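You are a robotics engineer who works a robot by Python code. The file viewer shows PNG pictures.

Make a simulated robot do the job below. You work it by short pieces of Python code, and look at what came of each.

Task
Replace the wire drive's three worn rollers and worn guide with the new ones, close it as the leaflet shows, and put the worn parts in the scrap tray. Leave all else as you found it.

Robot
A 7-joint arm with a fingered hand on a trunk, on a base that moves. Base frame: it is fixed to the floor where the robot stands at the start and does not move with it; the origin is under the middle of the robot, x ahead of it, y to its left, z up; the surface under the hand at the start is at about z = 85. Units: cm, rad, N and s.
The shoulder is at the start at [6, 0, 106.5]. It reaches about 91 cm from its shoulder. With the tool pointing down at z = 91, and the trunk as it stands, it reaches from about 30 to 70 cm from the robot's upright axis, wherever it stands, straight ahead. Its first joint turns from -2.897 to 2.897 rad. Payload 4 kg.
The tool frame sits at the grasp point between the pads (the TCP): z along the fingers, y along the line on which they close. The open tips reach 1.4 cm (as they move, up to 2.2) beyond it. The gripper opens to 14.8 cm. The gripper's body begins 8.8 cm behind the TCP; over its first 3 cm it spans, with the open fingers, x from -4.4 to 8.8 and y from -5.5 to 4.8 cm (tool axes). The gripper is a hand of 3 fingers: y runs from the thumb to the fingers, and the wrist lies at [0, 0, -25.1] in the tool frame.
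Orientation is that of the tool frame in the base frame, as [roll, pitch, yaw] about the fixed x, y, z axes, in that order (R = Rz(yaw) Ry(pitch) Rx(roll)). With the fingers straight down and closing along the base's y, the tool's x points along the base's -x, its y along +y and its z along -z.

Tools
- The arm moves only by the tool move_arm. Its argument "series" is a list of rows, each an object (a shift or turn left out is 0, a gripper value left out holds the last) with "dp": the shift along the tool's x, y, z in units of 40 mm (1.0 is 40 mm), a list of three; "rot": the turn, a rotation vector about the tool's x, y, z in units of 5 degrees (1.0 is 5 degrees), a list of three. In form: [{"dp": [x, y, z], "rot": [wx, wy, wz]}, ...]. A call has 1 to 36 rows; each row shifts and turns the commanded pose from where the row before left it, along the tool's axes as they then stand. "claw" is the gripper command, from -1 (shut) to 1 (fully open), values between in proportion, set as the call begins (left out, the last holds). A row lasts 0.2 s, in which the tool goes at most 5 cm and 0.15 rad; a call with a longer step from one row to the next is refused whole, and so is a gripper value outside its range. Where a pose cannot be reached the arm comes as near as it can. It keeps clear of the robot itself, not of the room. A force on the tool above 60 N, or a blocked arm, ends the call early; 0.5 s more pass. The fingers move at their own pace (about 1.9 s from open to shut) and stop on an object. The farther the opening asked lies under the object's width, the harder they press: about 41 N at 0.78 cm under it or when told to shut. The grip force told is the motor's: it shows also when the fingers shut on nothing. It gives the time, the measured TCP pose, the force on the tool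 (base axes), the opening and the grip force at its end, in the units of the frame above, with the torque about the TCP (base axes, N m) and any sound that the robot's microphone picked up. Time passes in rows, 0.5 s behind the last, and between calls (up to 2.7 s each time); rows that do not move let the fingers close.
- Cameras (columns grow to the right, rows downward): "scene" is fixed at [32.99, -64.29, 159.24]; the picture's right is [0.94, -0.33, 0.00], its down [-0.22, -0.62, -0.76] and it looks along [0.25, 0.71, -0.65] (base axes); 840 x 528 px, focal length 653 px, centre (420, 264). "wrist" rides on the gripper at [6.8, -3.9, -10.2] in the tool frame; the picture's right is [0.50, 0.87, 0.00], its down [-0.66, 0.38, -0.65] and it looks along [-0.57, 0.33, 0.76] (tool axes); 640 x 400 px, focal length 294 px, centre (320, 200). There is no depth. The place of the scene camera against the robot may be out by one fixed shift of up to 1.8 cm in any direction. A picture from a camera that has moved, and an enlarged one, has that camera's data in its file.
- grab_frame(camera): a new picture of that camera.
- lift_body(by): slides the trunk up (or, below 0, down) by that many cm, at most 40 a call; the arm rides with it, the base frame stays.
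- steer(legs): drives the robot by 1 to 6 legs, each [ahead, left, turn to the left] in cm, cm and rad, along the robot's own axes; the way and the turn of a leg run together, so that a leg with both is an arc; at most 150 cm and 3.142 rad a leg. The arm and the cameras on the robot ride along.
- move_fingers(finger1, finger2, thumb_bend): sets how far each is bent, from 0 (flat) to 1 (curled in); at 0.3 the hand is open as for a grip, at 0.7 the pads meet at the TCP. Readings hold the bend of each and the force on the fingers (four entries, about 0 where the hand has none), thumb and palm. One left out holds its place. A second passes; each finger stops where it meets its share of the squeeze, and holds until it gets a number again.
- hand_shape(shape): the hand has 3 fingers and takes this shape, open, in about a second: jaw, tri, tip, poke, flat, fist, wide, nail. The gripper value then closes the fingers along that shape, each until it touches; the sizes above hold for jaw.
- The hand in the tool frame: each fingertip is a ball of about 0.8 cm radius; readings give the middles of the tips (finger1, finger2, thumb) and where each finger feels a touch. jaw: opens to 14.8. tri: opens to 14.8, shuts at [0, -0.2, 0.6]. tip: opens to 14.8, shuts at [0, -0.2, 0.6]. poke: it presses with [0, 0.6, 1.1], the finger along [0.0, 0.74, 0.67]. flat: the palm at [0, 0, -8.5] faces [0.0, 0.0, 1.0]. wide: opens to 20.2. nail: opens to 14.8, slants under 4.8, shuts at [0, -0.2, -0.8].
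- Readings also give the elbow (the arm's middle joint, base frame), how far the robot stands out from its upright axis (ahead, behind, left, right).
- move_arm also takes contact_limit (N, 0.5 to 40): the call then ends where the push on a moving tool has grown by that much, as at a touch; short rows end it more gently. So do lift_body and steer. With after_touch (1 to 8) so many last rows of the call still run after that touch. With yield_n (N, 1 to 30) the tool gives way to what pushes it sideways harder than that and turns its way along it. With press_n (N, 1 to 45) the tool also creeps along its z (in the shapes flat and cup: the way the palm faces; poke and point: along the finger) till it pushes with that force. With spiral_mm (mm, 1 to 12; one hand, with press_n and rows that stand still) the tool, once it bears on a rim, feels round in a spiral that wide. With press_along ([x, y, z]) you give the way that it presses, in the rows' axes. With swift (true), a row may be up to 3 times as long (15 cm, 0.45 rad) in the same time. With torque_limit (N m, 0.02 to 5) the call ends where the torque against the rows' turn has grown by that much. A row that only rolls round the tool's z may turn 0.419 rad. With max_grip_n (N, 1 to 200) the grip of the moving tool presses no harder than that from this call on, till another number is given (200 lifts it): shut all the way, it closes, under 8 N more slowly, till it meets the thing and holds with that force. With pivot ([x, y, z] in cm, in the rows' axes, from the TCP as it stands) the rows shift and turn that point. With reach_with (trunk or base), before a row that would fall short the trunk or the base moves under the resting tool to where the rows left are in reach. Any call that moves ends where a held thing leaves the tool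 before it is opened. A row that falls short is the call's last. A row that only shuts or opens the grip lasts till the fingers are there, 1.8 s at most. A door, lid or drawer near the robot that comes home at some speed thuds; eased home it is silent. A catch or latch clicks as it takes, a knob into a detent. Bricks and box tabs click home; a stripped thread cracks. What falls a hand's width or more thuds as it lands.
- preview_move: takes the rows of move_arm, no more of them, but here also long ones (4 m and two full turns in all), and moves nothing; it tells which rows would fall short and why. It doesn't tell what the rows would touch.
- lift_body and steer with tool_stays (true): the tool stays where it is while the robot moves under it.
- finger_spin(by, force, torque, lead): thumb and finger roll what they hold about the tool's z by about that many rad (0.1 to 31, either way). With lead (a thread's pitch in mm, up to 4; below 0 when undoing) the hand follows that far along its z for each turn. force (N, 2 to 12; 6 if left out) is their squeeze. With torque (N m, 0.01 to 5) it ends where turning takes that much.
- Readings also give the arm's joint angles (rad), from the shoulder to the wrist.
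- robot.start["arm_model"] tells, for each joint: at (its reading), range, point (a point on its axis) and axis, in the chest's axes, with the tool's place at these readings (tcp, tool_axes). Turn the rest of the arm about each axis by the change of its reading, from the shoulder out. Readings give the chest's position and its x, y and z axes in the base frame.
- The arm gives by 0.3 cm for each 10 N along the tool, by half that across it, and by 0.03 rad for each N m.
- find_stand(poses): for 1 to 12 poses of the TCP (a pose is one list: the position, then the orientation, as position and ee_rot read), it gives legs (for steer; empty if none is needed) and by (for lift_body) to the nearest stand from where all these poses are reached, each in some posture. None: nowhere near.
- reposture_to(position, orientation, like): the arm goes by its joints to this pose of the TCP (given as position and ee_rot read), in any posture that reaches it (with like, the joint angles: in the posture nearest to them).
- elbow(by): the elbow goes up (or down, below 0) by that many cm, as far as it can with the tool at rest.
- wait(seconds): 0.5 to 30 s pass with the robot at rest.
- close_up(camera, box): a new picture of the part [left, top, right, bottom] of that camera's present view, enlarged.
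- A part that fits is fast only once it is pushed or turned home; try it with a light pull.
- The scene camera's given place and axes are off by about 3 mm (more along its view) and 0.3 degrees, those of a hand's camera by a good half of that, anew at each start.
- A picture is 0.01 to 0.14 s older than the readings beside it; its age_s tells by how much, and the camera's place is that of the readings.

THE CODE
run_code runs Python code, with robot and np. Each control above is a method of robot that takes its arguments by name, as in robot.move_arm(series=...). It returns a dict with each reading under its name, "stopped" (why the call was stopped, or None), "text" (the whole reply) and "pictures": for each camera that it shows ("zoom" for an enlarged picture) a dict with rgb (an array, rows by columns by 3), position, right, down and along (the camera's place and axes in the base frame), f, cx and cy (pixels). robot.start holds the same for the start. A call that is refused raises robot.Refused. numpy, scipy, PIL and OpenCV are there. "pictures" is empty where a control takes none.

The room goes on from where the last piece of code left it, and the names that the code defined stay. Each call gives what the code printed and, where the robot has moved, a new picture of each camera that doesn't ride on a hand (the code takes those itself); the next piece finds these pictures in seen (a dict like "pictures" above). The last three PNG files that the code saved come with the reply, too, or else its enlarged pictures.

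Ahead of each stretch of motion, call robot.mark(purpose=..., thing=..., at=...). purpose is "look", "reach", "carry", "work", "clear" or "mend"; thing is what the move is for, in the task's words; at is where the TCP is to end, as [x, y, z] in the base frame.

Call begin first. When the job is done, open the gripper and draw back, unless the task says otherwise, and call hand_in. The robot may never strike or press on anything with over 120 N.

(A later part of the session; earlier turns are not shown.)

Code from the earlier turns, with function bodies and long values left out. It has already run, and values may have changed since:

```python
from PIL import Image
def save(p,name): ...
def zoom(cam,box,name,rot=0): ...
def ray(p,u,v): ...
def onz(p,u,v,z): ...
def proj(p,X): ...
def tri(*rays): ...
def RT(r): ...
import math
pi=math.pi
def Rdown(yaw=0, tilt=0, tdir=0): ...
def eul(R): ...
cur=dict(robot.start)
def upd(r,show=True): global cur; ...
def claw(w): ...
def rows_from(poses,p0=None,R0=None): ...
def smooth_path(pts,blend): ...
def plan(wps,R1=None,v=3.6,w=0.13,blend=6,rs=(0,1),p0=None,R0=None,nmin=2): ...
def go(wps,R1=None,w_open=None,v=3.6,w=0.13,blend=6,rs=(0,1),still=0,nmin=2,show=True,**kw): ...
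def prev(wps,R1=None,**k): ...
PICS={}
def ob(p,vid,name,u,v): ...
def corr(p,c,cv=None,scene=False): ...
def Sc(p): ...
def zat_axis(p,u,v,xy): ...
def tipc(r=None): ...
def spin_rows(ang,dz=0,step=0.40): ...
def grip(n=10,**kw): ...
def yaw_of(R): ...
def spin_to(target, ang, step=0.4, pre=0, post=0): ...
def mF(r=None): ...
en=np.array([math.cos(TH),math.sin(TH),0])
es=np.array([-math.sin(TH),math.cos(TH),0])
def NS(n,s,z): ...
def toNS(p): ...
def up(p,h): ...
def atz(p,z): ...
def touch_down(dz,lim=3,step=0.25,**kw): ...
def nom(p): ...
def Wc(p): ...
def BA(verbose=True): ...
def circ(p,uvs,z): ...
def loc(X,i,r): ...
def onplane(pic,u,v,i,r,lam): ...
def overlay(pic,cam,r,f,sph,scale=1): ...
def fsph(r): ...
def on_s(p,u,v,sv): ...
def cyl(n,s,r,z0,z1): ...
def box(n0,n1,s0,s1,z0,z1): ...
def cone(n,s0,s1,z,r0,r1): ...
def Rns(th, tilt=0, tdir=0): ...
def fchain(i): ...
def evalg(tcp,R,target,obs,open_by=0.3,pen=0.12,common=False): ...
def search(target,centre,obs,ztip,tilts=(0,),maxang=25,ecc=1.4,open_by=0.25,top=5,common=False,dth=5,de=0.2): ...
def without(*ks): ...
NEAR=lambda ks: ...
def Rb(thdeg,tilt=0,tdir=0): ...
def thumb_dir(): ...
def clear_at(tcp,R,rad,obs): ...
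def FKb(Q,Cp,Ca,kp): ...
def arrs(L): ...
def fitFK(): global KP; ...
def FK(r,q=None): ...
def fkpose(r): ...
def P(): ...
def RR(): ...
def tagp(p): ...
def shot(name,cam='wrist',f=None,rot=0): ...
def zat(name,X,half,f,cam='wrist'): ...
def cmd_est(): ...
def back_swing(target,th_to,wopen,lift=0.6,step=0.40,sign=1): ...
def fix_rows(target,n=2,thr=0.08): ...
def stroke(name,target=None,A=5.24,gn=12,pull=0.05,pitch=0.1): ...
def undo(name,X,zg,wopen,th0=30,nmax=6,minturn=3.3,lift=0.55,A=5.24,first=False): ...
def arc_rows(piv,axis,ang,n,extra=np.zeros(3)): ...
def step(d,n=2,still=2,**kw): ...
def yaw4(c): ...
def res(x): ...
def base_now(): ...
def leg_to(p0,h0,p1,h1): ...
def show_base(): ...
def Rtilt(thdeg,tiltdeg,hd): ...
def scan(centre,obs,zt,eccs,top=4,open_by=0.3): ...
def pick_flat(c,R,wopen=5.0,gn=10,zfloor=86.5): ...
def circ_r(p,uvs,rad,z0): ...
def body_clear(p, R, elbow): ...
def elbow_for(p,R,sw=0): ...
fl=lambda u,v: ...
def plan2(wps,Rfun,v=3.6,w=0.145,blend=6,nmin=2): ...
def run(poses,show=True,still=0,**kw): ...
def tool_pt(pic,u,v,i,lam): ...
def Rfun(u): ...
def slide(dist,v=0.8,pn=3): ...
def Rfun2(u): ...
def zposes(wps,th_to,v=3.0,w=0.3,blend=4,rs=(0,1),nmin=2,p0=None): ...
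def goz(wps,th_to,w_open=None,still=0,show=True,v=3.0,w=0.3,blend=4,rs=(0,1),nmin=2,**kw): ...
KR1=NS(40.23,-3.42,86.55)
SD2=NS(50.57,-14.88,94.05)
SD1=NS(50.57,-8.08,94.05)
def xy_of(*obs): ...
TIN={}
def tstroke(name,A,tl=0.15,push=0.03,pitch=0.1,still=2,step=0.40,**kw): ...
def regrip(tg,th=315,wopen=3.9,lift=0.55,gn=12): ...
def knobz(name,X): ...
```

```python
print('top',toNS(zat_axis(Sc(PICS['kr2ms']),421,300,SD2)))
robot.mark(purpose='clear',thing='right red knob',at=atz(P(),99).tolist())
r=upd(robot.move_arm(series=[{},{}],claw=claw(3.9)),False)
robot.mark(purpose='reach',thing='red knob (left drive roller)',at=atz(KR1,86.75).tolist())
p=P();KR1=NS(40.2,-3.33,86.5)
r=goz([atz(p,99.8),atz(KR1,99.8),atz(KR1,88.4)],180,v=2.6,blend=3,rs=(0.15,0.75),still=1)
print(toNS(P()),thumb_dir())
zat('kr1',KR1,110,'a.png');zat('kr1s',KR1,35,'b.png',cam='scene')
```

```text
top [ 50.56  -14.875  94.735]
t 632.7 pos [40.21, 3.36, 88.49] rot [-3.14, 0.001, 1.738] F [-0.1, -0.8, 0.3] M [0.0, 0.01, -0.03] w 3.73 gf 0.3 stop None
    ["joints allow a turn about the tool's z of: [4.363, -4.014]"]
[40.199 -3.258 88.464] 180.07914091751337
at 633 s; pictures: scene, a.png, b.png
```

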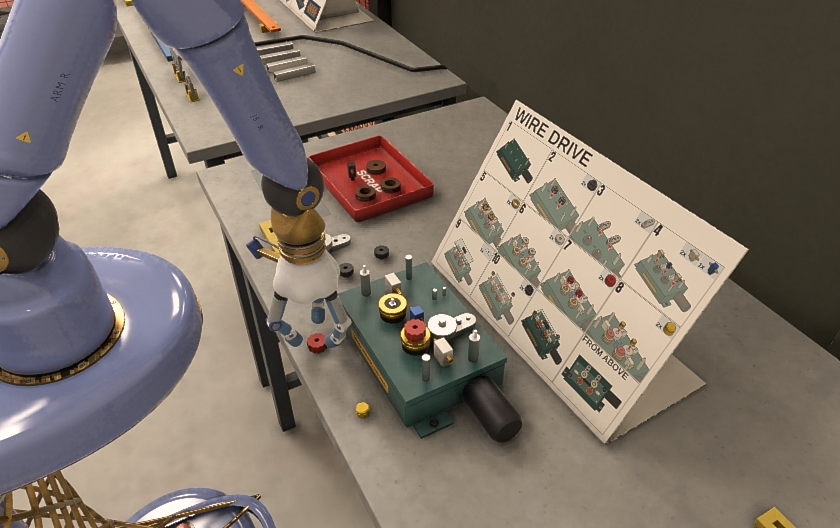

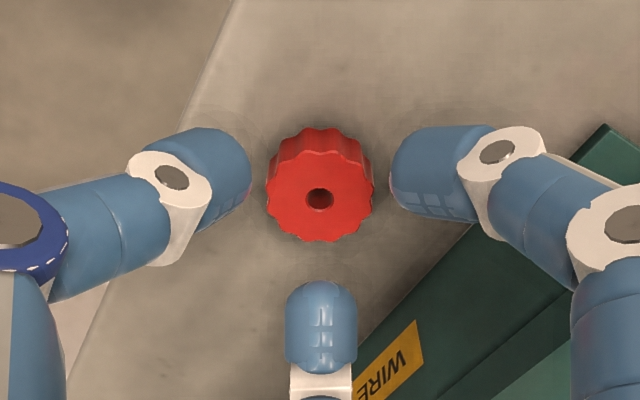

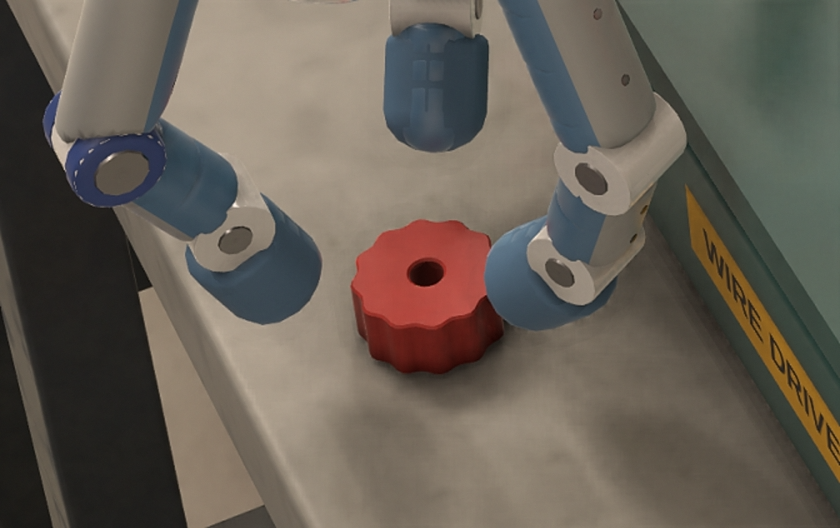

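```python
X,zs=xy_of((Wc(PICS['kr1']),319.5,198.5),(Sc(PICS['kr1s']),425.5,271.5));print(toNS(X),zs)
tg=atz(X,86.72)
go([atz(X,87.6),tg],Rb(180),v=0.7,blend=0.6,nmin=3,still=1)
r=upd(robot.move_arm(series=fix_rows(tg),claw=-1,max_grip_n=10))
print(toNS(P()),toNS(tipc()[0]),tipc()[1:],cur['finger forces'])
if 2.0<cur['gripper_width']<2.8:
    off=tipc()[0]-P();tg=atz(SD1-off*0.7,96.3)
    robot.mark(purpose='carry',thing='red knob onto the left stud',at=atz(tg,95.4).tolist())
    r=go([atz(P(),99.8),atz(tg,99.8),tg],Rb(180),v=2.4,blend=2.2,still=2)
    print(toNS(P()),toNS(tg),tipc()[1:])
zat('kr1h',atz(SD1,95.5),90,'a.png');zat('kr1hs',atz(SD1,95.5),35,'b.png',cam='scene')
```

```text
[40.224 -3.433 86.417] [np.float64(86.26957394967555), np.float64(86.56371027813185)]
t 633.8 pos [40.36, 3.11, 86.72] rot [3.141, 0.001, 1.738] F [-0.1, 0.7, 0.5] M [0.02, 0.01, -0.01] w 3.73 gf 0.1 stop None
    ["joints allow a turn about the tool's z of: [4.363, -4.014]"]
t 635.1 pos [40.33, 3.12, 86.73] rot [3.141, 0.001, 1.738] F [-0.2, -0.4, 0.0] M [0.01, 0.05, 0.0] w 2.32 gf 6.9 stop None
    ['mean force: [-0.28, 0.13, 0.36]', 'touch: [[1.34, 0.78, 0.49], [-1.15, 0.7, 0.57], [-0.01, -1.36, 0.64]]', "joints allow a turn about the tool's z of: [4.363, -4.014]"]
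[40.274 -3.479 86.73 ] [40.307 -3.415 86.14 ] (array([0.065, 0.033]), np.float64(1.9442628018969905)) [6.9, 6.7, 0.0, 0.0, 7.0, 0.1]
t 638.4 pos [51.03, 0.36, 96.48] rot [3.141, 0.003, 1.731] F [-0.2, 0.4, -0.2] M [-0.04, -0.02, 0.01] w 2.27 gf 10.2 stop None
    ['mean force: [0.15, -0.37, -0.62]', 'touch: [[1.28, 0.81, 0.62], [-1.21, 0.72, 0.66], [-0.01, -1.3, 0.64]]', "joints allow a turn about the tool's z of: [4.189, -3.665]"]
[50.37  -8.106 96.351] [50.547 -8.125 96.3  ] (array([0.018, 0.178]), np.float64(1.9182183282971466))
at 638 s; pictures: scene, a.png, b.png
```

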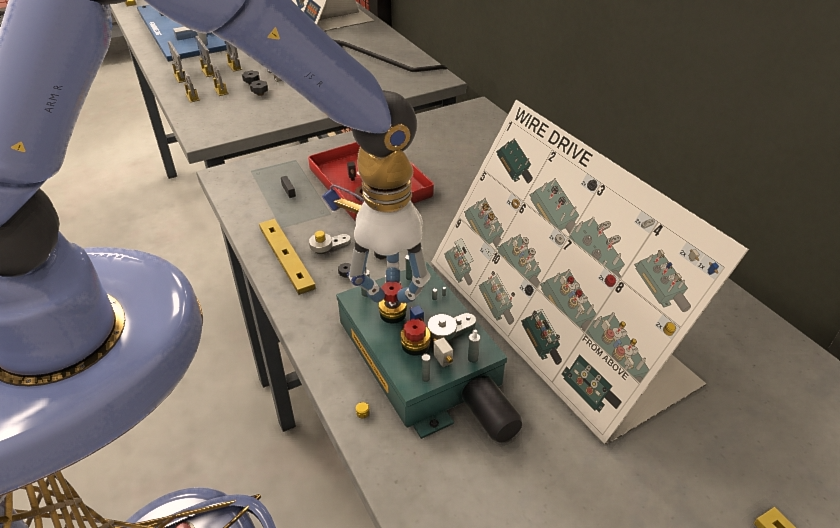

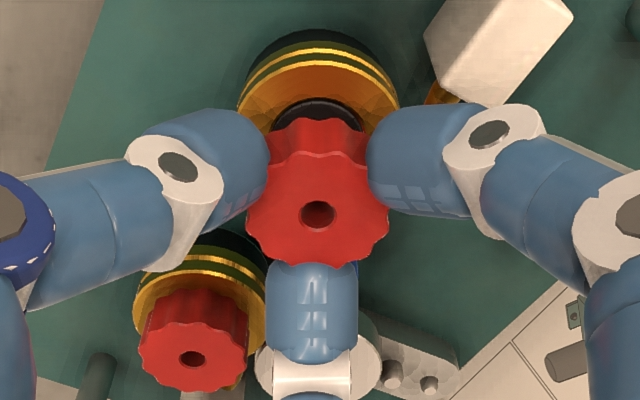

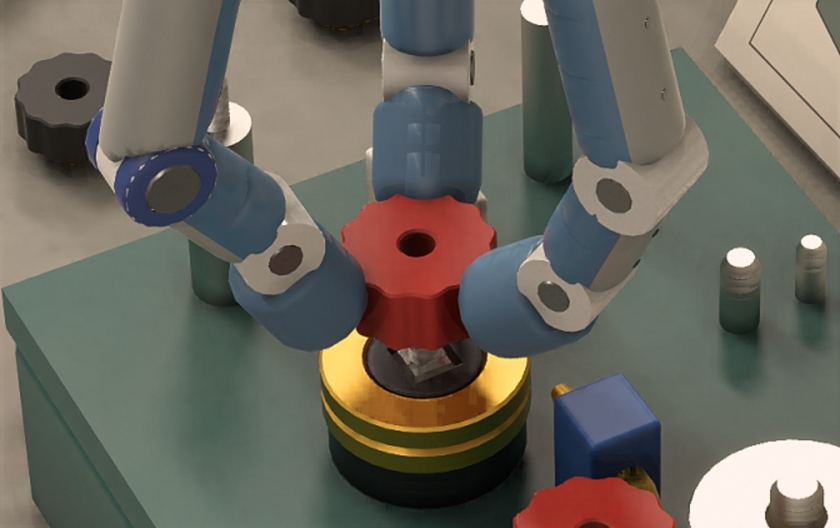

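```python
w=Wc(PICS['kr1h']);s=Sc(PICS['kr1hs'])
B,zb=xy_of((w,317.5,214),(s,415.5,243));S2,_=xy_of((w,318,110),(Sc(PICS['kr2is']),251,94));print(toNS(B),zb,toNS(S2),toNS(S2-B),'top-TCP',B[2]-P()[2])
d=S2-B;d[2]=0
def lower(d,dz,lim=2.0,step=0.12,pre=0.3):
    n=int(math.ceil((dz-pre)/step));R=RR()
    rows=[{'dp':(R.T@(np.array(d)+[0,0,-pre])/8).tolist()}]*2+[{'dp':(R.T@np.array([0,0,-(dz-pre)/n])/4).tolist()}]*n
    r=upd(robot.move_arm(series=rows,contact_limit=lim),False)
    print('P',toNS(P()),'c',toNS(tipc()[0]),'F',toNS(mF()),'M',toNS(np.array(cur['moment'])),'w',cur['gripper_width'],cur['fingertips'],r['stopped']);return r
if np.linalg.norm(d)<0.25:
    r=lower(d,1.35)
zat('kr1j',atz(SD1,95.5),90,'a.png');zat('kr1js',atz(SD1,95.5),35,'b.png',cam='scene')
```

```text
[50.49  -8.077 96.103] [np.float64(95.99112513678067), np.float64(96.21477757462004)] [50.57  -8.115 92.794] [ 0.08  -0.038 -3.309] top-TCP -0.2477333215956321
P [50.508 -8.219 95.614] c [50.646 -8.158 94.994] F [-0.362  0.263  1.9  ] M [ 0.015  0.028 -0.01 ] w 2.28 [[1.72, 1.02, 0.63], [-1.6, 1.01, 0.6], [0.07, -1.74, 0.63]] stopped in row 7: the force on the tool changed by as much as was asked; the commanded pose now lies on the row's line, as far along as the tool got
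at 640 s; pictures: scene, a.png, b.png
```

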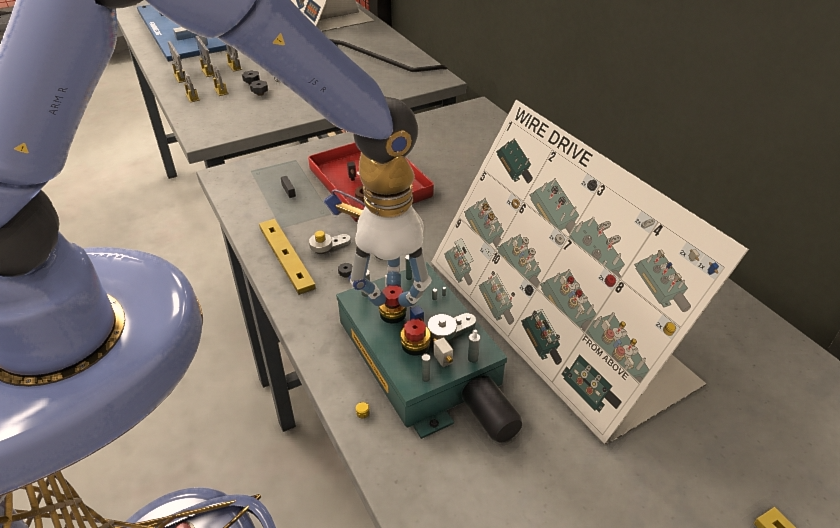

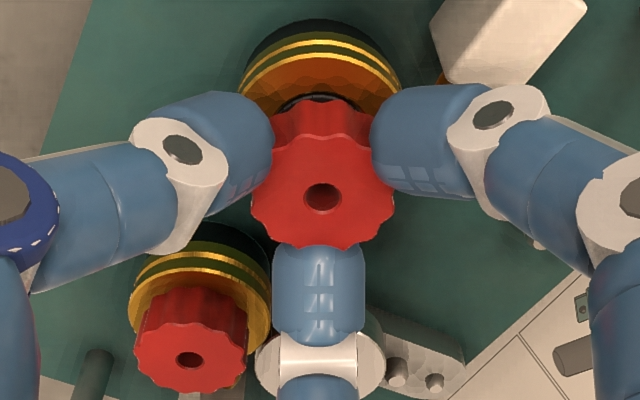

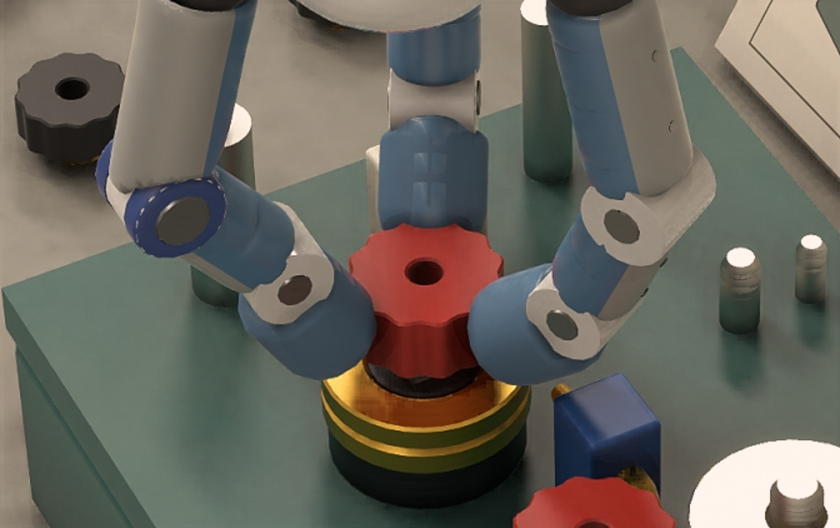

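```python
w=Wc(PICS['kr1j']);s=Sc(PICS['kr1js'])
B,zb=xy_of((w,322.5,197),(s,423.5,271));S2,_=xy_of((w,319.5,100),(Sc(PICS['kr2is']),251,94));print(toNS(B),zb,toNS(S2),toNS(S2-B),'top-TCP',B[2]-P()[2])
print(toNS(zat_axis(s,423.5,271,SD1)), toNS(zat_axis(Sc(PICS['kr2js']),419.5,285,SD2)))
```

```text
[50.623 -8.094 95.402] [np.float64(95.34503498920493), np.float64(95.45810296761522)] [50.581 -8.093 92.754] [-0.043  0.001 -2.648] top-TCP -0.212181467408584
[50.619 -8.103 95.468] [ 50.538 -14.863  95.119]
at 640 s; pictures: none, as the robot has not moved
```

```python
r=lower(-0.06*en+0.02*es,0.45,lim=2.5,step=0.08,pre=0.04)
zat('kr1k',atz(SD1,95.5),90,'a.png');zat('kr1ks',atz(SD1,95.5),35,'b.png',cam='scene')
```

```text
P [50.457 -8.272 95.266] c [50.602 -8.221 94.623] F [-1.2   -0.509 -2.1  ] M [-0.002  0.051  0.03 ] w 2.28 [[1.72, 1.02, 0.63], [-1.64, 0.97, 0.67], [0.07, -1.74, 0.63]] stopped in row 7: the force on the tool changed by as much as was asked; the commanded pose now lies on the row's line, as far along as the tool got
at 642 s; pictures: scene, a.png, b.png
```

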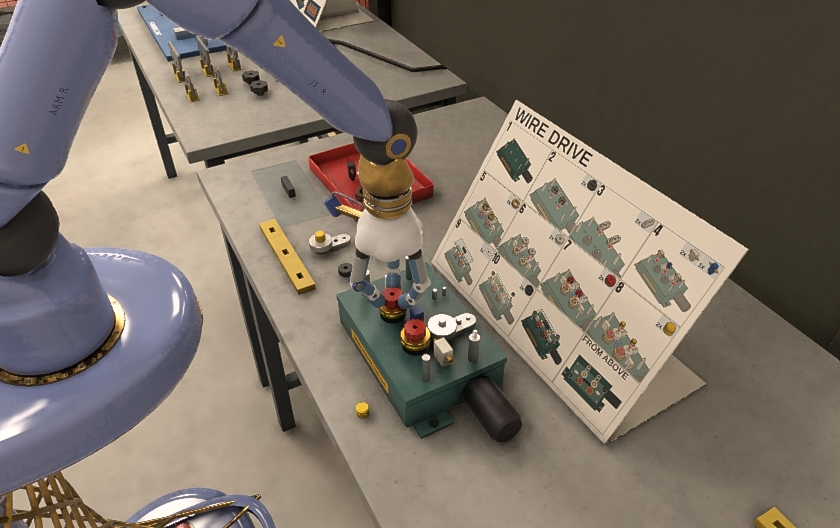

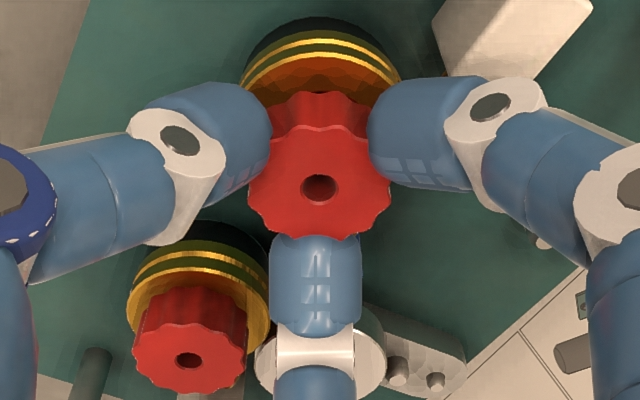

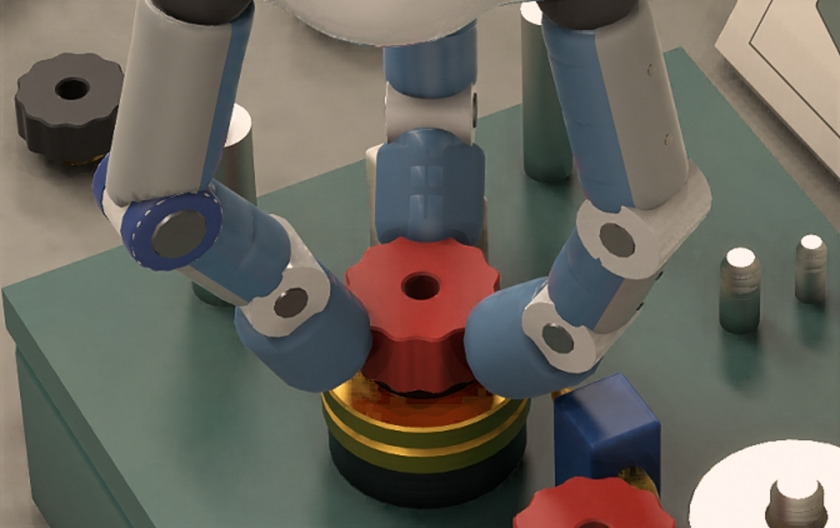

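```python
print(toNS(zat_axis(Sc(PICS['kr1ks']),420,285.5,SD1)))
robot.mark(purpose='work',thing='screw the left red knob on',at=atz(SD1,94.95).tolist())
r=tstroke('R1',math.radians(165),0.15,push=0.0)
def screw(name,X,z0,zmin,n=6,tl=0.2,slowfrom=3.3,wopen=3.9,lift=0.55,gn=12):
    for i in range(n):
        tg=atz(X,max(zmin,z0-0.1*TIN[name]))
        r=regrip(tg,wopen=wopen,lift=lift,gn=gn)
        if r['stopped'] or not 1.6<cur['gripper_width']<2.8: return r
        slow=TIN[name]+0.84>slowfrom
        r=tstroke(name,math.radians(300),tl,push=0.0,step=0.22 if slow else 0.4)
        if r['stopped'] or np.linalg.norm(mF())>7 or abs(cur['moment'][2])>0.12: print(r['text']);return r
    return r
if not r['stopped']: r=screw('R1',SD1,95.33,94.97,n=5,slowfrom=3.85)
zat('kr1m',atz(SD1,95.5),90,'a.png');zat('kr1ms',atz(SD1,95.5),35,'b.png',cam='scene')
```

```text
[50.551 -8.071 95.101]
R1 turned 165 total 0.46 P [50.67  -8.129 95.31 ] c [50.697 -8.111 94.761] dz 0.04 F [ 1.002  3.016 -2.84 ] M [0.02, 0.0, 0.05] w 2.29 q7 2.403 tz [0.47, 0.62, 0.62] None
  grip P [50.552 -8.183 95.311] c [50.488 -8.188 94.684] F [-0.592 -0.509  1.7  ] w 2.31 th 315 tz [0.62, 0.55, 0.67] None
R1 turned 300 total 1.29 P [50.646 -8.081 95.156] c [50.52  -8.148 94.633] dz -0.15 F [-0.67  -1.094  0.16 ] M [0.01, -0.04, 0.05] w 2.39 q7 2.372 tz [0.54, 0.46, 0.61] None
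  grip P [50.563 -8.046 95.161] c [50.514 -8.151 94.545] F [-0.115 -0.082  0.8  ] w 2.42 th 315 tz [0.58, 0.53, 0.6] None
R1 turned 300 total 2.13 P [50.566 -8.01  95.051] c [50.508 -8.103 94.471] dz -0.11 F [-0.405 -0.966  0.58 ] M [0.0, -0.03, 0.06] w 2.28 q7 2.384 tz [0.61, 0.4, 0.58] None
  grip P [50.582 -8.131 95.036] c [50.53  -8.124 94.446] F [ 0.484 -0.74   0.32 ] w 2.23 th 315 tz [0.59, 0.55, 0.67] None
R1 turned 300 total 2.96 P [50.597 -8.133 94.952] c [50.603 -8.21  94.345] dz -0.08 F [-0.083 -0.493  0.16 ] M [-0.01, 0.01, 0.02] w 2.17 q7 2.325 tz [0.62, 0.59, 0.58] None
  grip P [50.637 -8.094 94.993] c [50.576 -8.093 94.407] F [ 0.31 -0.63  0.06] w 2.09 th 315 tz [0.61, 0.64, 0.61] None
R1 turned 300 total 3.79 P [50.621 -8.079 94.976] c [50.586 -8.129 94.396] dz -0.02 F [-0.551 -0.202  0.55 ] M [-0.01, -0.04, 0.03] w 2.07 q7 2.332 tz [0.57, 0.59, 0.62] None
  grip P [50.611 -8.058 94.941] c [50.502 -8.201 94.422] F [ 0.184 -0.173  0.26 ] w 2.42 th 315 tz [0.57, 0.6, 0.55] None
R1 turned 94 total 4.05 P [50.667 -8.156 94.978] c [50.594 -8.153 94.435] dz 0.04 F [-3.189  0.939  0.2  ] M [0.02, 0.02, 0.15] w 2.48 q7 -0.679 tz [0.48, 0.58, 0.54] stopped in row 9: the torque grew by the amount asked; the commanded pose is now the measured one
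t: 691.8
position: [51.26, 0.4, 95.02]
ee_rot: [-3.132, 0.002, 2.456]
force: [-3.3, 0.4, 0.2]
moment: [0.02, 0.02, 0.15]
gripper_width: 2.48
finger_force: 11.9
shape: tip
bend: [0.64, 0.64, 0.63]
finger forces: [11.5, 12.5, 0.1, 0.0, 12.6, 0.1]
fingertips: [[1.85, 0.72, 0.48], [-1.54, 1.09, 0.52], [-0.07, -2.0, 0.63]]
touch: [[1.32, 0.6, 0.48], [-1.22, 0.79, 0.58], [-0.04, -1.57, 0.54]]
joint angles: [0.531, 0.541, 0.379, 1.963, -0.314, 0.696, -0.679]
elbow: [28.02, -2.92, 142.55]
joints allow a turn about the tool's z of: [4.887, -2.967]
trunk travel left (down, up): [-59.1, -0.1]
robot x, y, heading: [3.4, 2.05, 0.164]
stands out: [53.5, 31.6, 33.3, 29.0]
chest position: [3.08, 2.08, 115.59]
chest axes: [[0.987, 0.1607, 0.0], [-0.1607, 0.987, 0.0], [0.0, 0.0, 1.0]]
stopped in row 9: the torque grew by the amount asked; the commanded pose is now the measured one
at 692 s; pictures: scene, a.png, b.png
```

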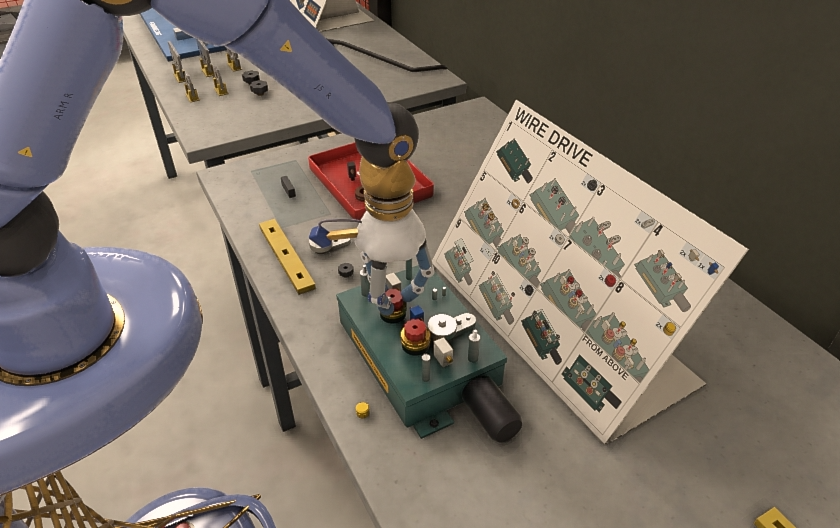

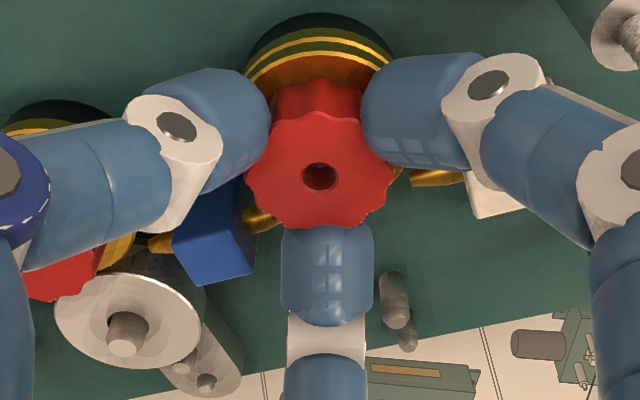

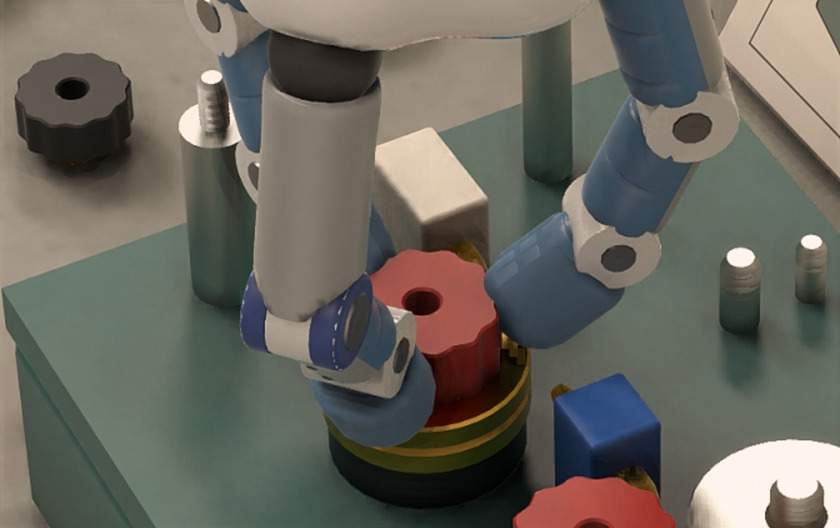

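```python
r=tstroke('R1',0.22,0.1,push=0.0,step=0.05,still=2)
print(toNS(zat_axis(Sc(PICS['kr1ms']),421.5,300,SD1)))
zat('kr1n',atz(SD1,95.5),35,'b.png',cam='scene')
zat('arm_park',NS(51,17.7,87),30,'a.png',cam='scene')
print([k for k in PICS])
```

```text
R1 turned 12 total 4.09 P [50.678 -8.286 94.948] c [50.623 -8.198 94.457] dz -0.03 F [-0.783 -0.68  -0.06 ] M [0.0, 0.02, 0.23] w 2.46 q7 -0.501 tz [0.47, 0.51, 0.5] None
[50.567 -8.079 94.727]
['w1', 'k1a', 'r1a', 'k2a', 'leafa', 'k1b', 'k1c', 'k1s', 'k1s2', 'k1s3', 'k1p', 'k1ps', 'w2', 'k2b', 'pn2', 'body', 'k2s', 'k2p', 'w4', 'h1', 'st1', 'st2', 'cov_home', 'cov_home_full', 'covs', 'w5', 'covs2', 'covs3', 'cov_park', 'open_s', 'w6', 'open_w', 'ow1', 'ow2', 'body2', 'fing', 'c1a', 'c1s', 'c1s2', 'c1b', 'a1s', 'a1w', 'a1w2', 'a1w3', 'r1b', 'r1s', 'r1s2', 'r1c', 'r1s3', 'r1p', 'hub1', 'c2a', 'c2s', 'c2b', 'c2c', 'c2s2', 'c2d', 'c2s3', 'c2e', 'c2s4', 'c2f', 'c2s5', 'c2g', 'c2s6', 'c2s7', 'c2h', 'c2s8', 'c2i', 'c2s9', 'c2j', 'c2k', 'c2ks', 'ax2', 'c2l', 'c2ls', 'c2m', 'r2b', 'c2park', 'r2s', 'r2s2', 'r2p', 'hub2', 'd1a', 'd1s', 'd1b', 'tray1', 'tray1s', 'g1', 'g1s', 'g2', 'g2s', 'g3', 'g3s', 'sock', 'tray2w', 'tray2s', 'd2a', 'd2s', 'd2b', 'sock2', 'tray3s', 'p2a', 'p2s', 'p2b', 'bare', 'tray4s', 'blue_s', 'b1', 'tray5s', 'b2', 'b3', 'b3s', 'b4', 'b4s', 'b5', 'b5s', 'b6', 'b6s', 'look1', 'body3', 'look2', 'rg2a', 'rg2full', 'rg2b', 'rg2c', 'rg2d', 'rg2e', 'rg2s', 'rg2f', 'rg2s2', 'rg2s3', 'look3', 'rg1a', 'look4', 'rg1e', 'rg1s', 'rg1f', 'rg1g', 'rg1h', 'poke1', 'poke2', 'gr1', 'gr2', 'gr2s', 'gr3', 'gr4', 'gr5', 'look5', 'gr6', 'gr7', 'gr7s', 'gr8', 'gr8s', 'gr9s', 'gr9', 'gr10s', 'gr10', 'rk_park', 'kr2', 'kr2s', 'kr2g', 'kr2gs', 'kr2h', 'kr2hs', 'kr2i', 'kr2is', 'kr2j', 'kr2js', 'kr2k', 'kr2ks', 'kr2l', 'kr2ls', 'kr2m',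 'kr2ms', 'kr1', 'kr1s', 'kr1h', 'kr1hs', 'kr1j', 'kr1js', 'kr1k', 'kr1ks', 'kr1m', 'kr1ms', 'kr1n', 'arm_park']
at 695 s; pictures: scene, b.png, a.png
```

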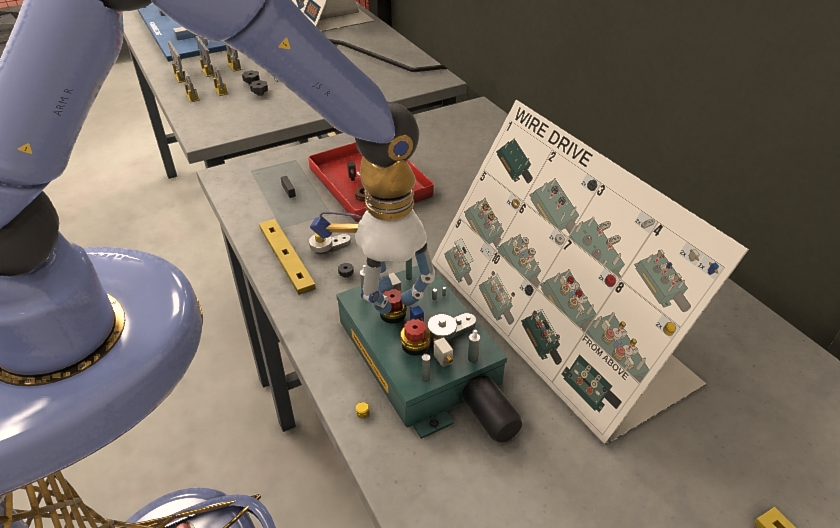

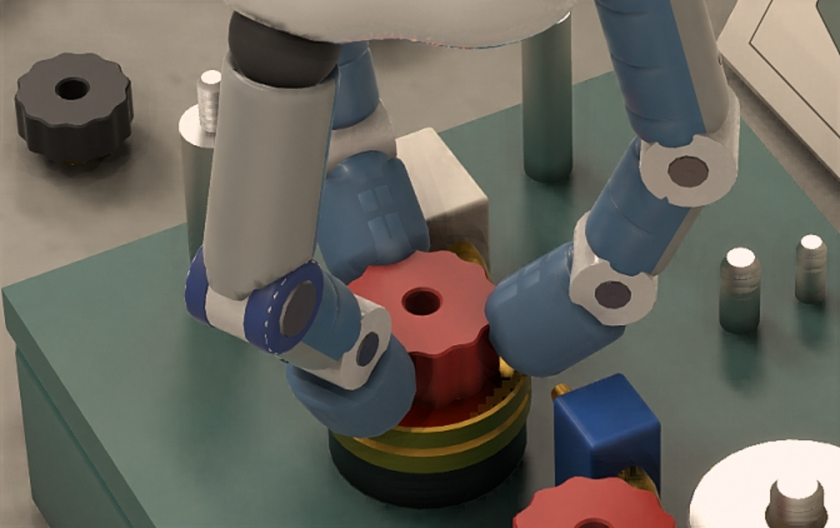

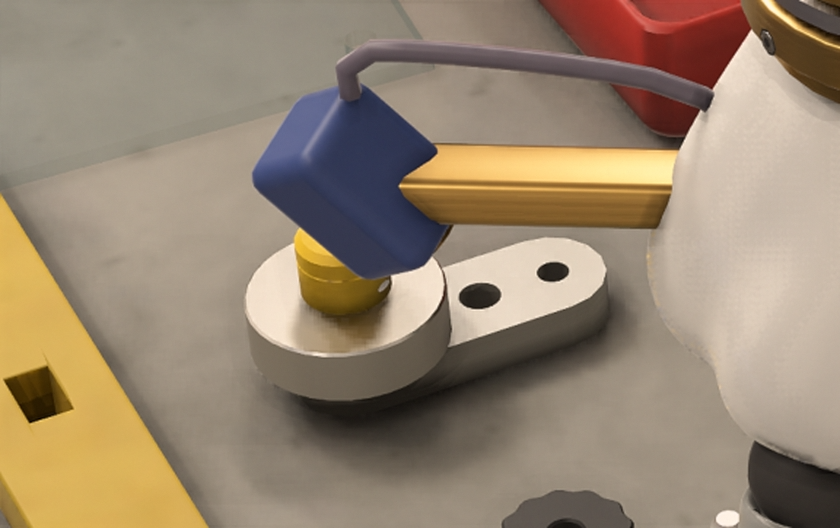

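```python
def sv(k,f): Image.fromarray(PICS[k]['rgb'].astype(np.uint8)).save(f)
def sheet(keys,f,W=640):
    ims=[Image.fromarray(PICS[k]['rgb'].astype(np.uint8)).resize((W,int(W*0.625))) for k in keys]
    S=Image.new('RGB',(2*W,int(W*0.625)*((len(ims)+1)//2)))
    for i,im in enumerate(ims): S.paste(im,((i%2)*W,(i//2)*int(W*0.625)))
    S.save(f)
sheet(['c1a','c1s','c1s2','c1b','a1s','a1w'],'a.png')
sheet(['a1w2','a1w3','open_s','open_w'],'b.png')
s=Sc(PICS['arm_park'])
print('holes',toNS(onz(s,479.5,295.5,86.05)),toNS(onz(s,552.5,271,86.05)))
s=Sc(PICS['kr1n']);print('pins',toNS(onz(s,740,258,92.65)),toNS(onz(s,811.5,243,92.4)), 'bases',toNS(onz(s,740,322,91.07)),toNS(onz(s,811,295,91.07)))
```

```text
holes [52.051 17.381 86.05 ] [53.651 17.405 86.05 ]
pins [57.471 -8.018 92.65 ] [59.048 -8.085 92.4  ] bases [57.416 -8.163 91.07 ] [59.027 -8.166 91.07 ]
at 695 s; pictures: a.png, b.png
```

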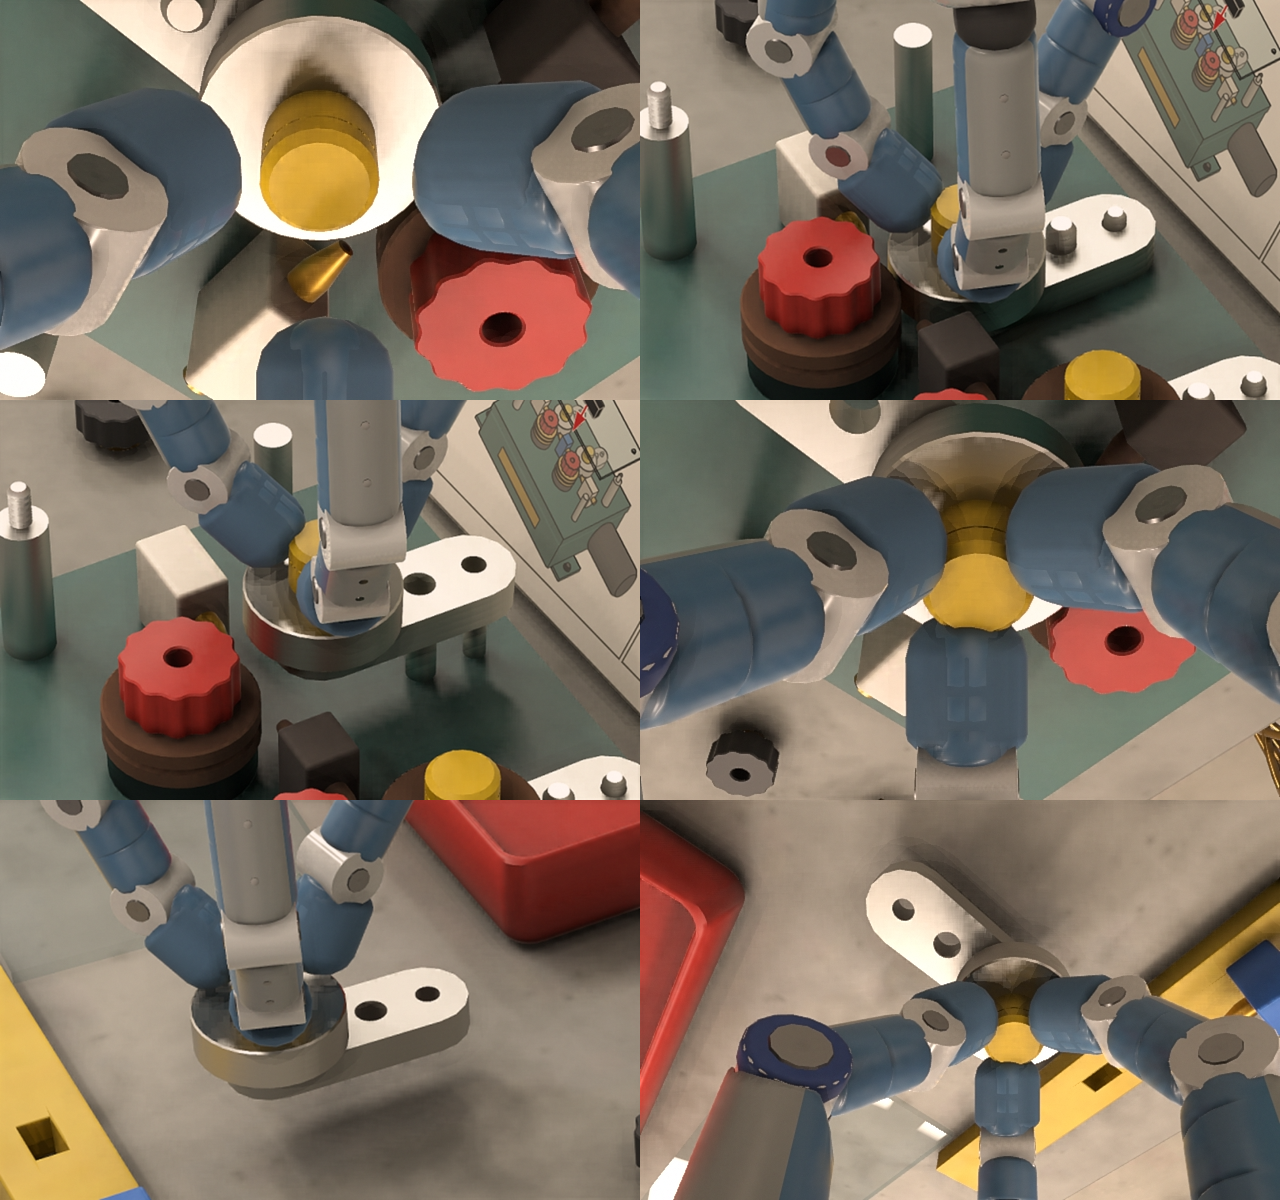

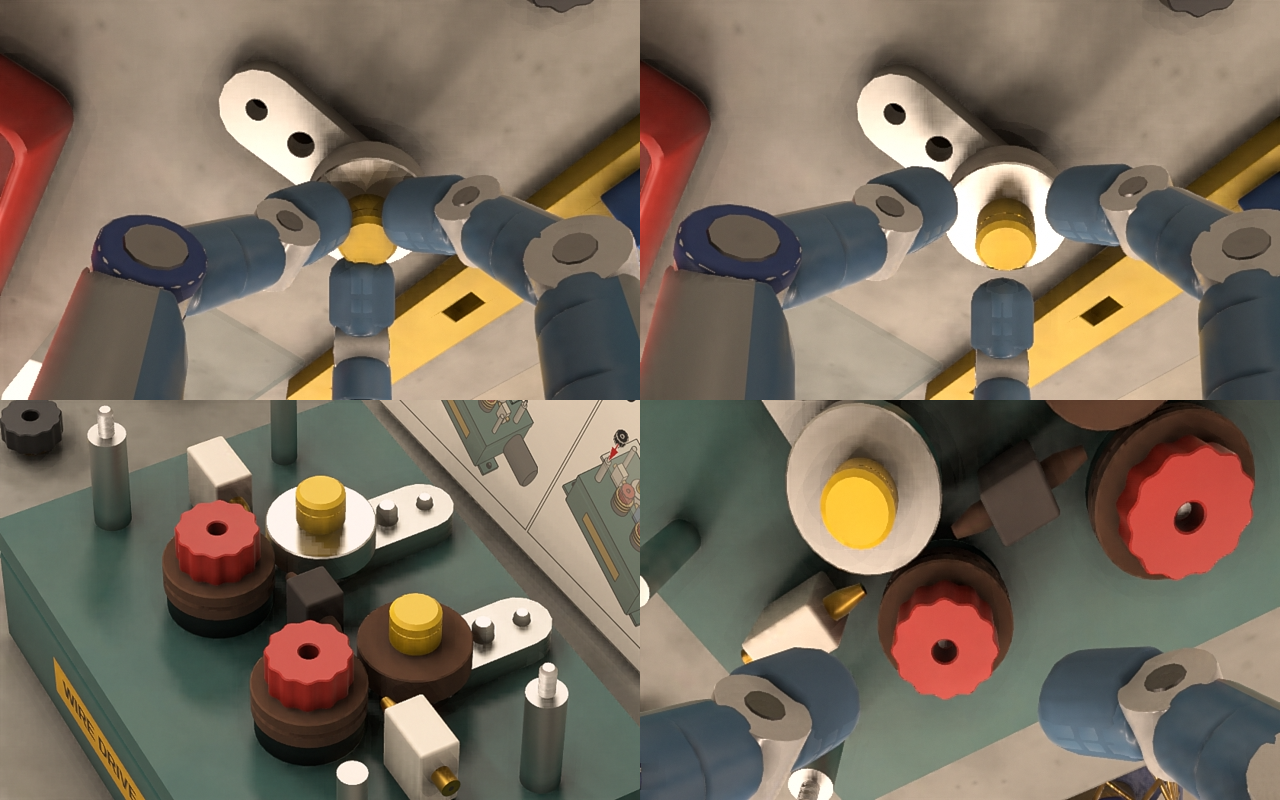

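```python
robot.mark(purpose='clear',thing='left red knob',at=atz(P(),100).tolist())
r=upd(robot.move_arm(series=[{},{}],claw=claw(3.7)),False)
A1=NS(49.27,17.4,88.65)
robot.mark(purpose='reach',thing='left pressure arm (with its roller and cap)',at=atz(A1,88.9).tolist())
p=P()
r=goz([atz(p,101),atz(A1,101),atz(A1,90.6)],12,v=2.6,blend=4,rs=(0.08,0.93),still=1)
print(toNS(P()),thumb_dir())
zat('am1',NS(50.5,17.4,87),120,'a.png');zat('am1s',NS(51,17.4,87),30,'b.png',cam='scene')
```

```text
t 702.8 pos [45.9, 25.21, 90.65] rot [-3.141, 0.002, -1.198] F [-1.0, 0.8, -0.3] M [-0.02, -0.02, 0.03] w 3.72 gf 0.0 stop None
    ["joints allow a turn about the tool's z of: [0.524, -6.283]"]
[49.398 17.212 90.623] 11.847486635555178
at 703 s; pictures: scene, a.png, b.png
```

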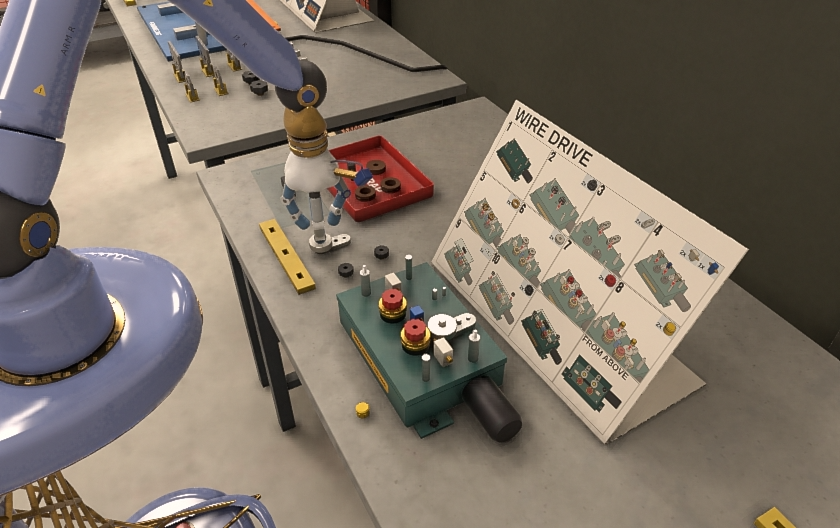

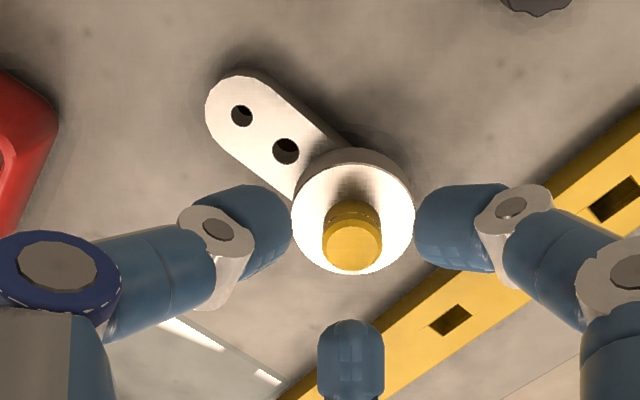

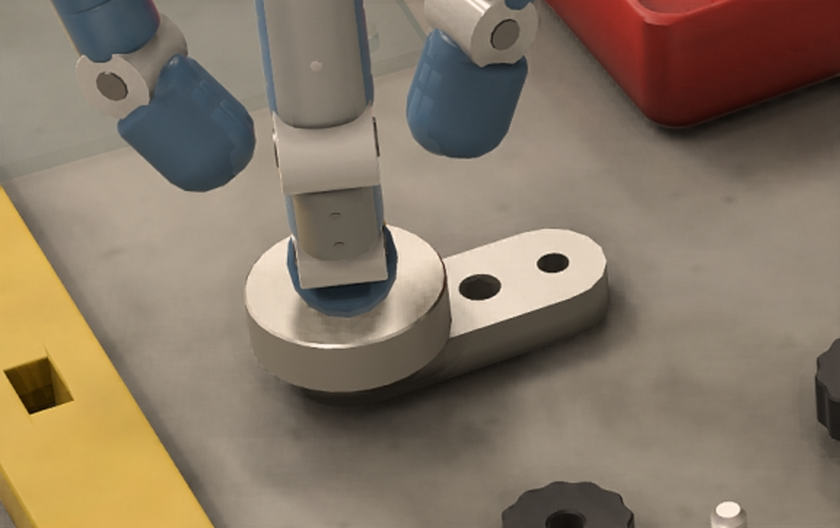

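```python
w=Wc(PICS['am1']);s=Sc(PICS['am1s'])
X,zs=xy_of((w,352,235),(s,346,286));print(toNS(X),toNS(onz(w,351.5,248,88.65)),toNS(onz(w,353,217,87.2)),toNS(onz(s,346,286,87.2)))
for (a,b) in (((285.5,151),(479.5,287)),((241.5,115.5),(552.5,263))):
    Y,e=tri(ray(w,*a),ray(s,*b));print(toNS(Y),e,toNS(onz(w,*a,86.05)))
X=(X+onz(w,351.5,248,88.65))/2
tg=atz(X,88.74)
go([atz(X,89.8),tg],Rb(12),w_open=3.0,v=0.6,blend=0.6,nmin=4,still=1,contact_limit=3)
print(toNS(P()),toNS(tg))
r=upd(robot.move_arm(series=fix_rows(tg),claw=-1,max_grip_n=14))
print(toNS(P()),toNS(tipc()[0]),tipc()[1:],cur['finger forces'],cur['fingertips'])
zat('am2',NS(50.5,17.4,87),120,'a.png');zat('am2s',NS(51,17.4,87),30,'b.png',cam='scene')
```

```text
[49.281 17.325 87.455] [49.375 17.243 88.65 ] [49.471 17.067 87.2  ] [49.272 17.297 87.2  ]
[52.058 17.258 86.105] [0.053, 0.053] [52.091 17.243 86.05 ]
[53.646 17.254 86.124] [0.051, 0.051] [53.684 17.252 86.05 ]
t 704.4 pos [45.63, 25.4, 88.74] rot [-3.14, 0.001, -1.199] F [0.8, 0.3, -0.9] M [0.02, 0.02, 0.0] w 2.97 gf 0.0 stop None
    ["joints allow a turn about the tool's z of: [0.524, -6.283]"]
[49.243 17.401 88.738] [49.328 17.284 88.74 ]
t 705.3 pos [45.77, 25.23, 88.73] rot [-3.141, 0.001, -1.198] F [0.0, -0.7, 1.9] M [-0.03, 0.01, -0.02] w 1.03 gf 8.0 stop None
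    ['touch: [[0.89, 0.58, 1.19], [-0.79, 0.56, 0.7], [-0.03, -0.84, 0.68]]', "joints allow a turn about the tool's z of: [0.524, -6.283]"]
[49.373 17.221 88.778] [49.312 17.315 88.084] (array([-0.104,  0.041]), np.float64(1.5357043358920912)) [3.6, 1.7, 0.0, 0.0, 2.3, 0.1] [[1.31, 0.64, 0.72], [-1.39, 0.88, 0.69], [0.02, -1.49, 0.67]]
at 705 s; pictures: scene, a.png, b.png
```

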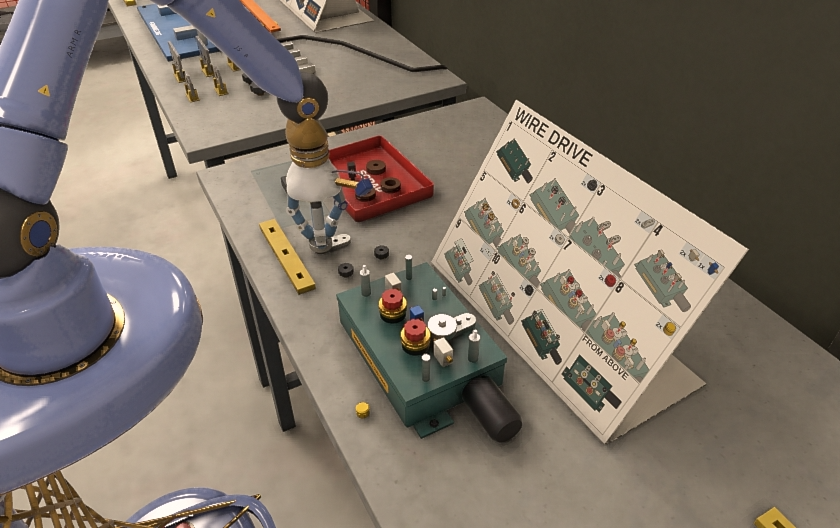

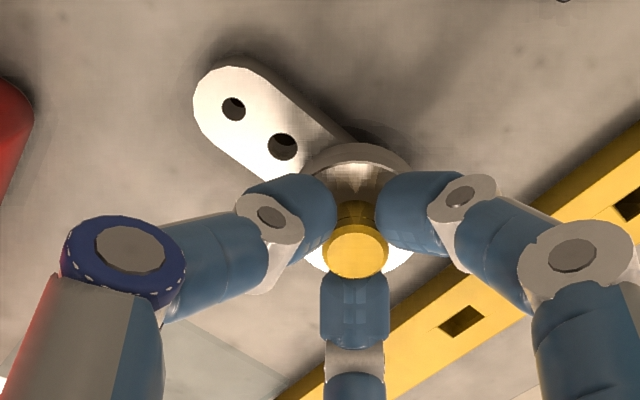

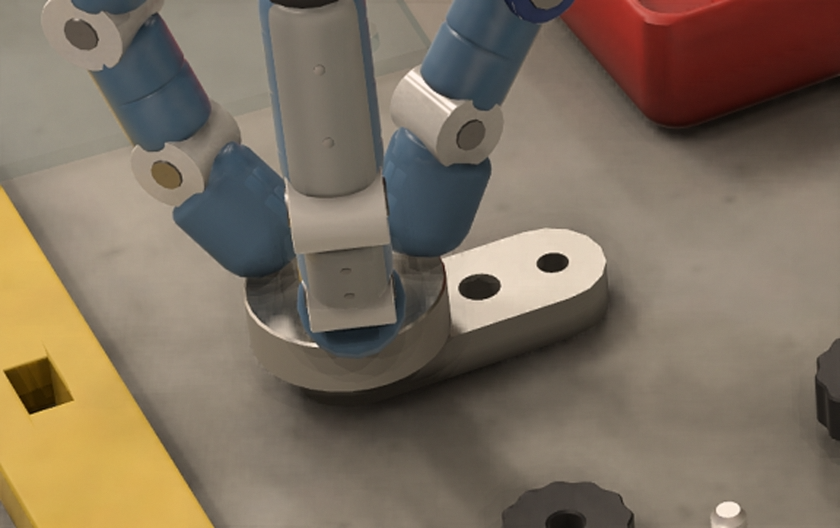

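```python
r=upd(robot.move_arm(series=[{},{}]),False);print(cur['finger_force'],cur['finger forces'],cur['touch'],cur['gripper_width'])
H1=NS(52.06,17.26,86.05)
PIN1=NS(57.45,-8.08,92.65);PIN2=NS(59.04,-8.09,92.4)
tg=atz(P()+PIN1-H1,97.3)
robot.mark(purpose='carry',thing='left pressure arm onto its pins',at=atz(tg,94.8).tolist())
r=go([atz(P(),101.3),atz(tg,101.3),tg],Rb(12),v=2.0,blend=3,still=2)
print(toNS(P()),toNS(tg),tipc()[1:],cur['finger forces'])
zat('am3',NS(56.5,-8.08,93.5),110,'a.png');zat('am3s',NS(56.5,-8.08,93.5),30,'b.png',cam='scene')
```

```text
13.7 [12.8, 12.2, 0.0, 0.1, 12.0, 0.0] [[0.65, 0.47, 0.65], [-0.91, 0.44, 0.46], [0.07, -0.77, 0.54]] 1.42
t 707.8 pos [45.76, 25.13, 98.14] rot [3.141, 0.0, -1.198] F [-0.4, 0.2, 0.0] M [-0.02, -0.01, -0.02] w 0.02 gf 0.1 stop stopped in row 8: the held thing left the tool; the commanded pose is now the measured one
    ["joints allow a turn about the tool's z of: [0.524, -6.283]", 'stopped in row 8: the held thing left the tool; the commanded pose is now the measured one']
[49.3   17.191 98.128] [54.723 -8.11  97.3  ] (array([-0.09 ,  0.054]), np.float64(0.8796900014243174)) [0.0, 0.0, 0.1, 0.0, 0.0, 0.0]
at 708 s; pictures: scene, a.png, b.png
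```

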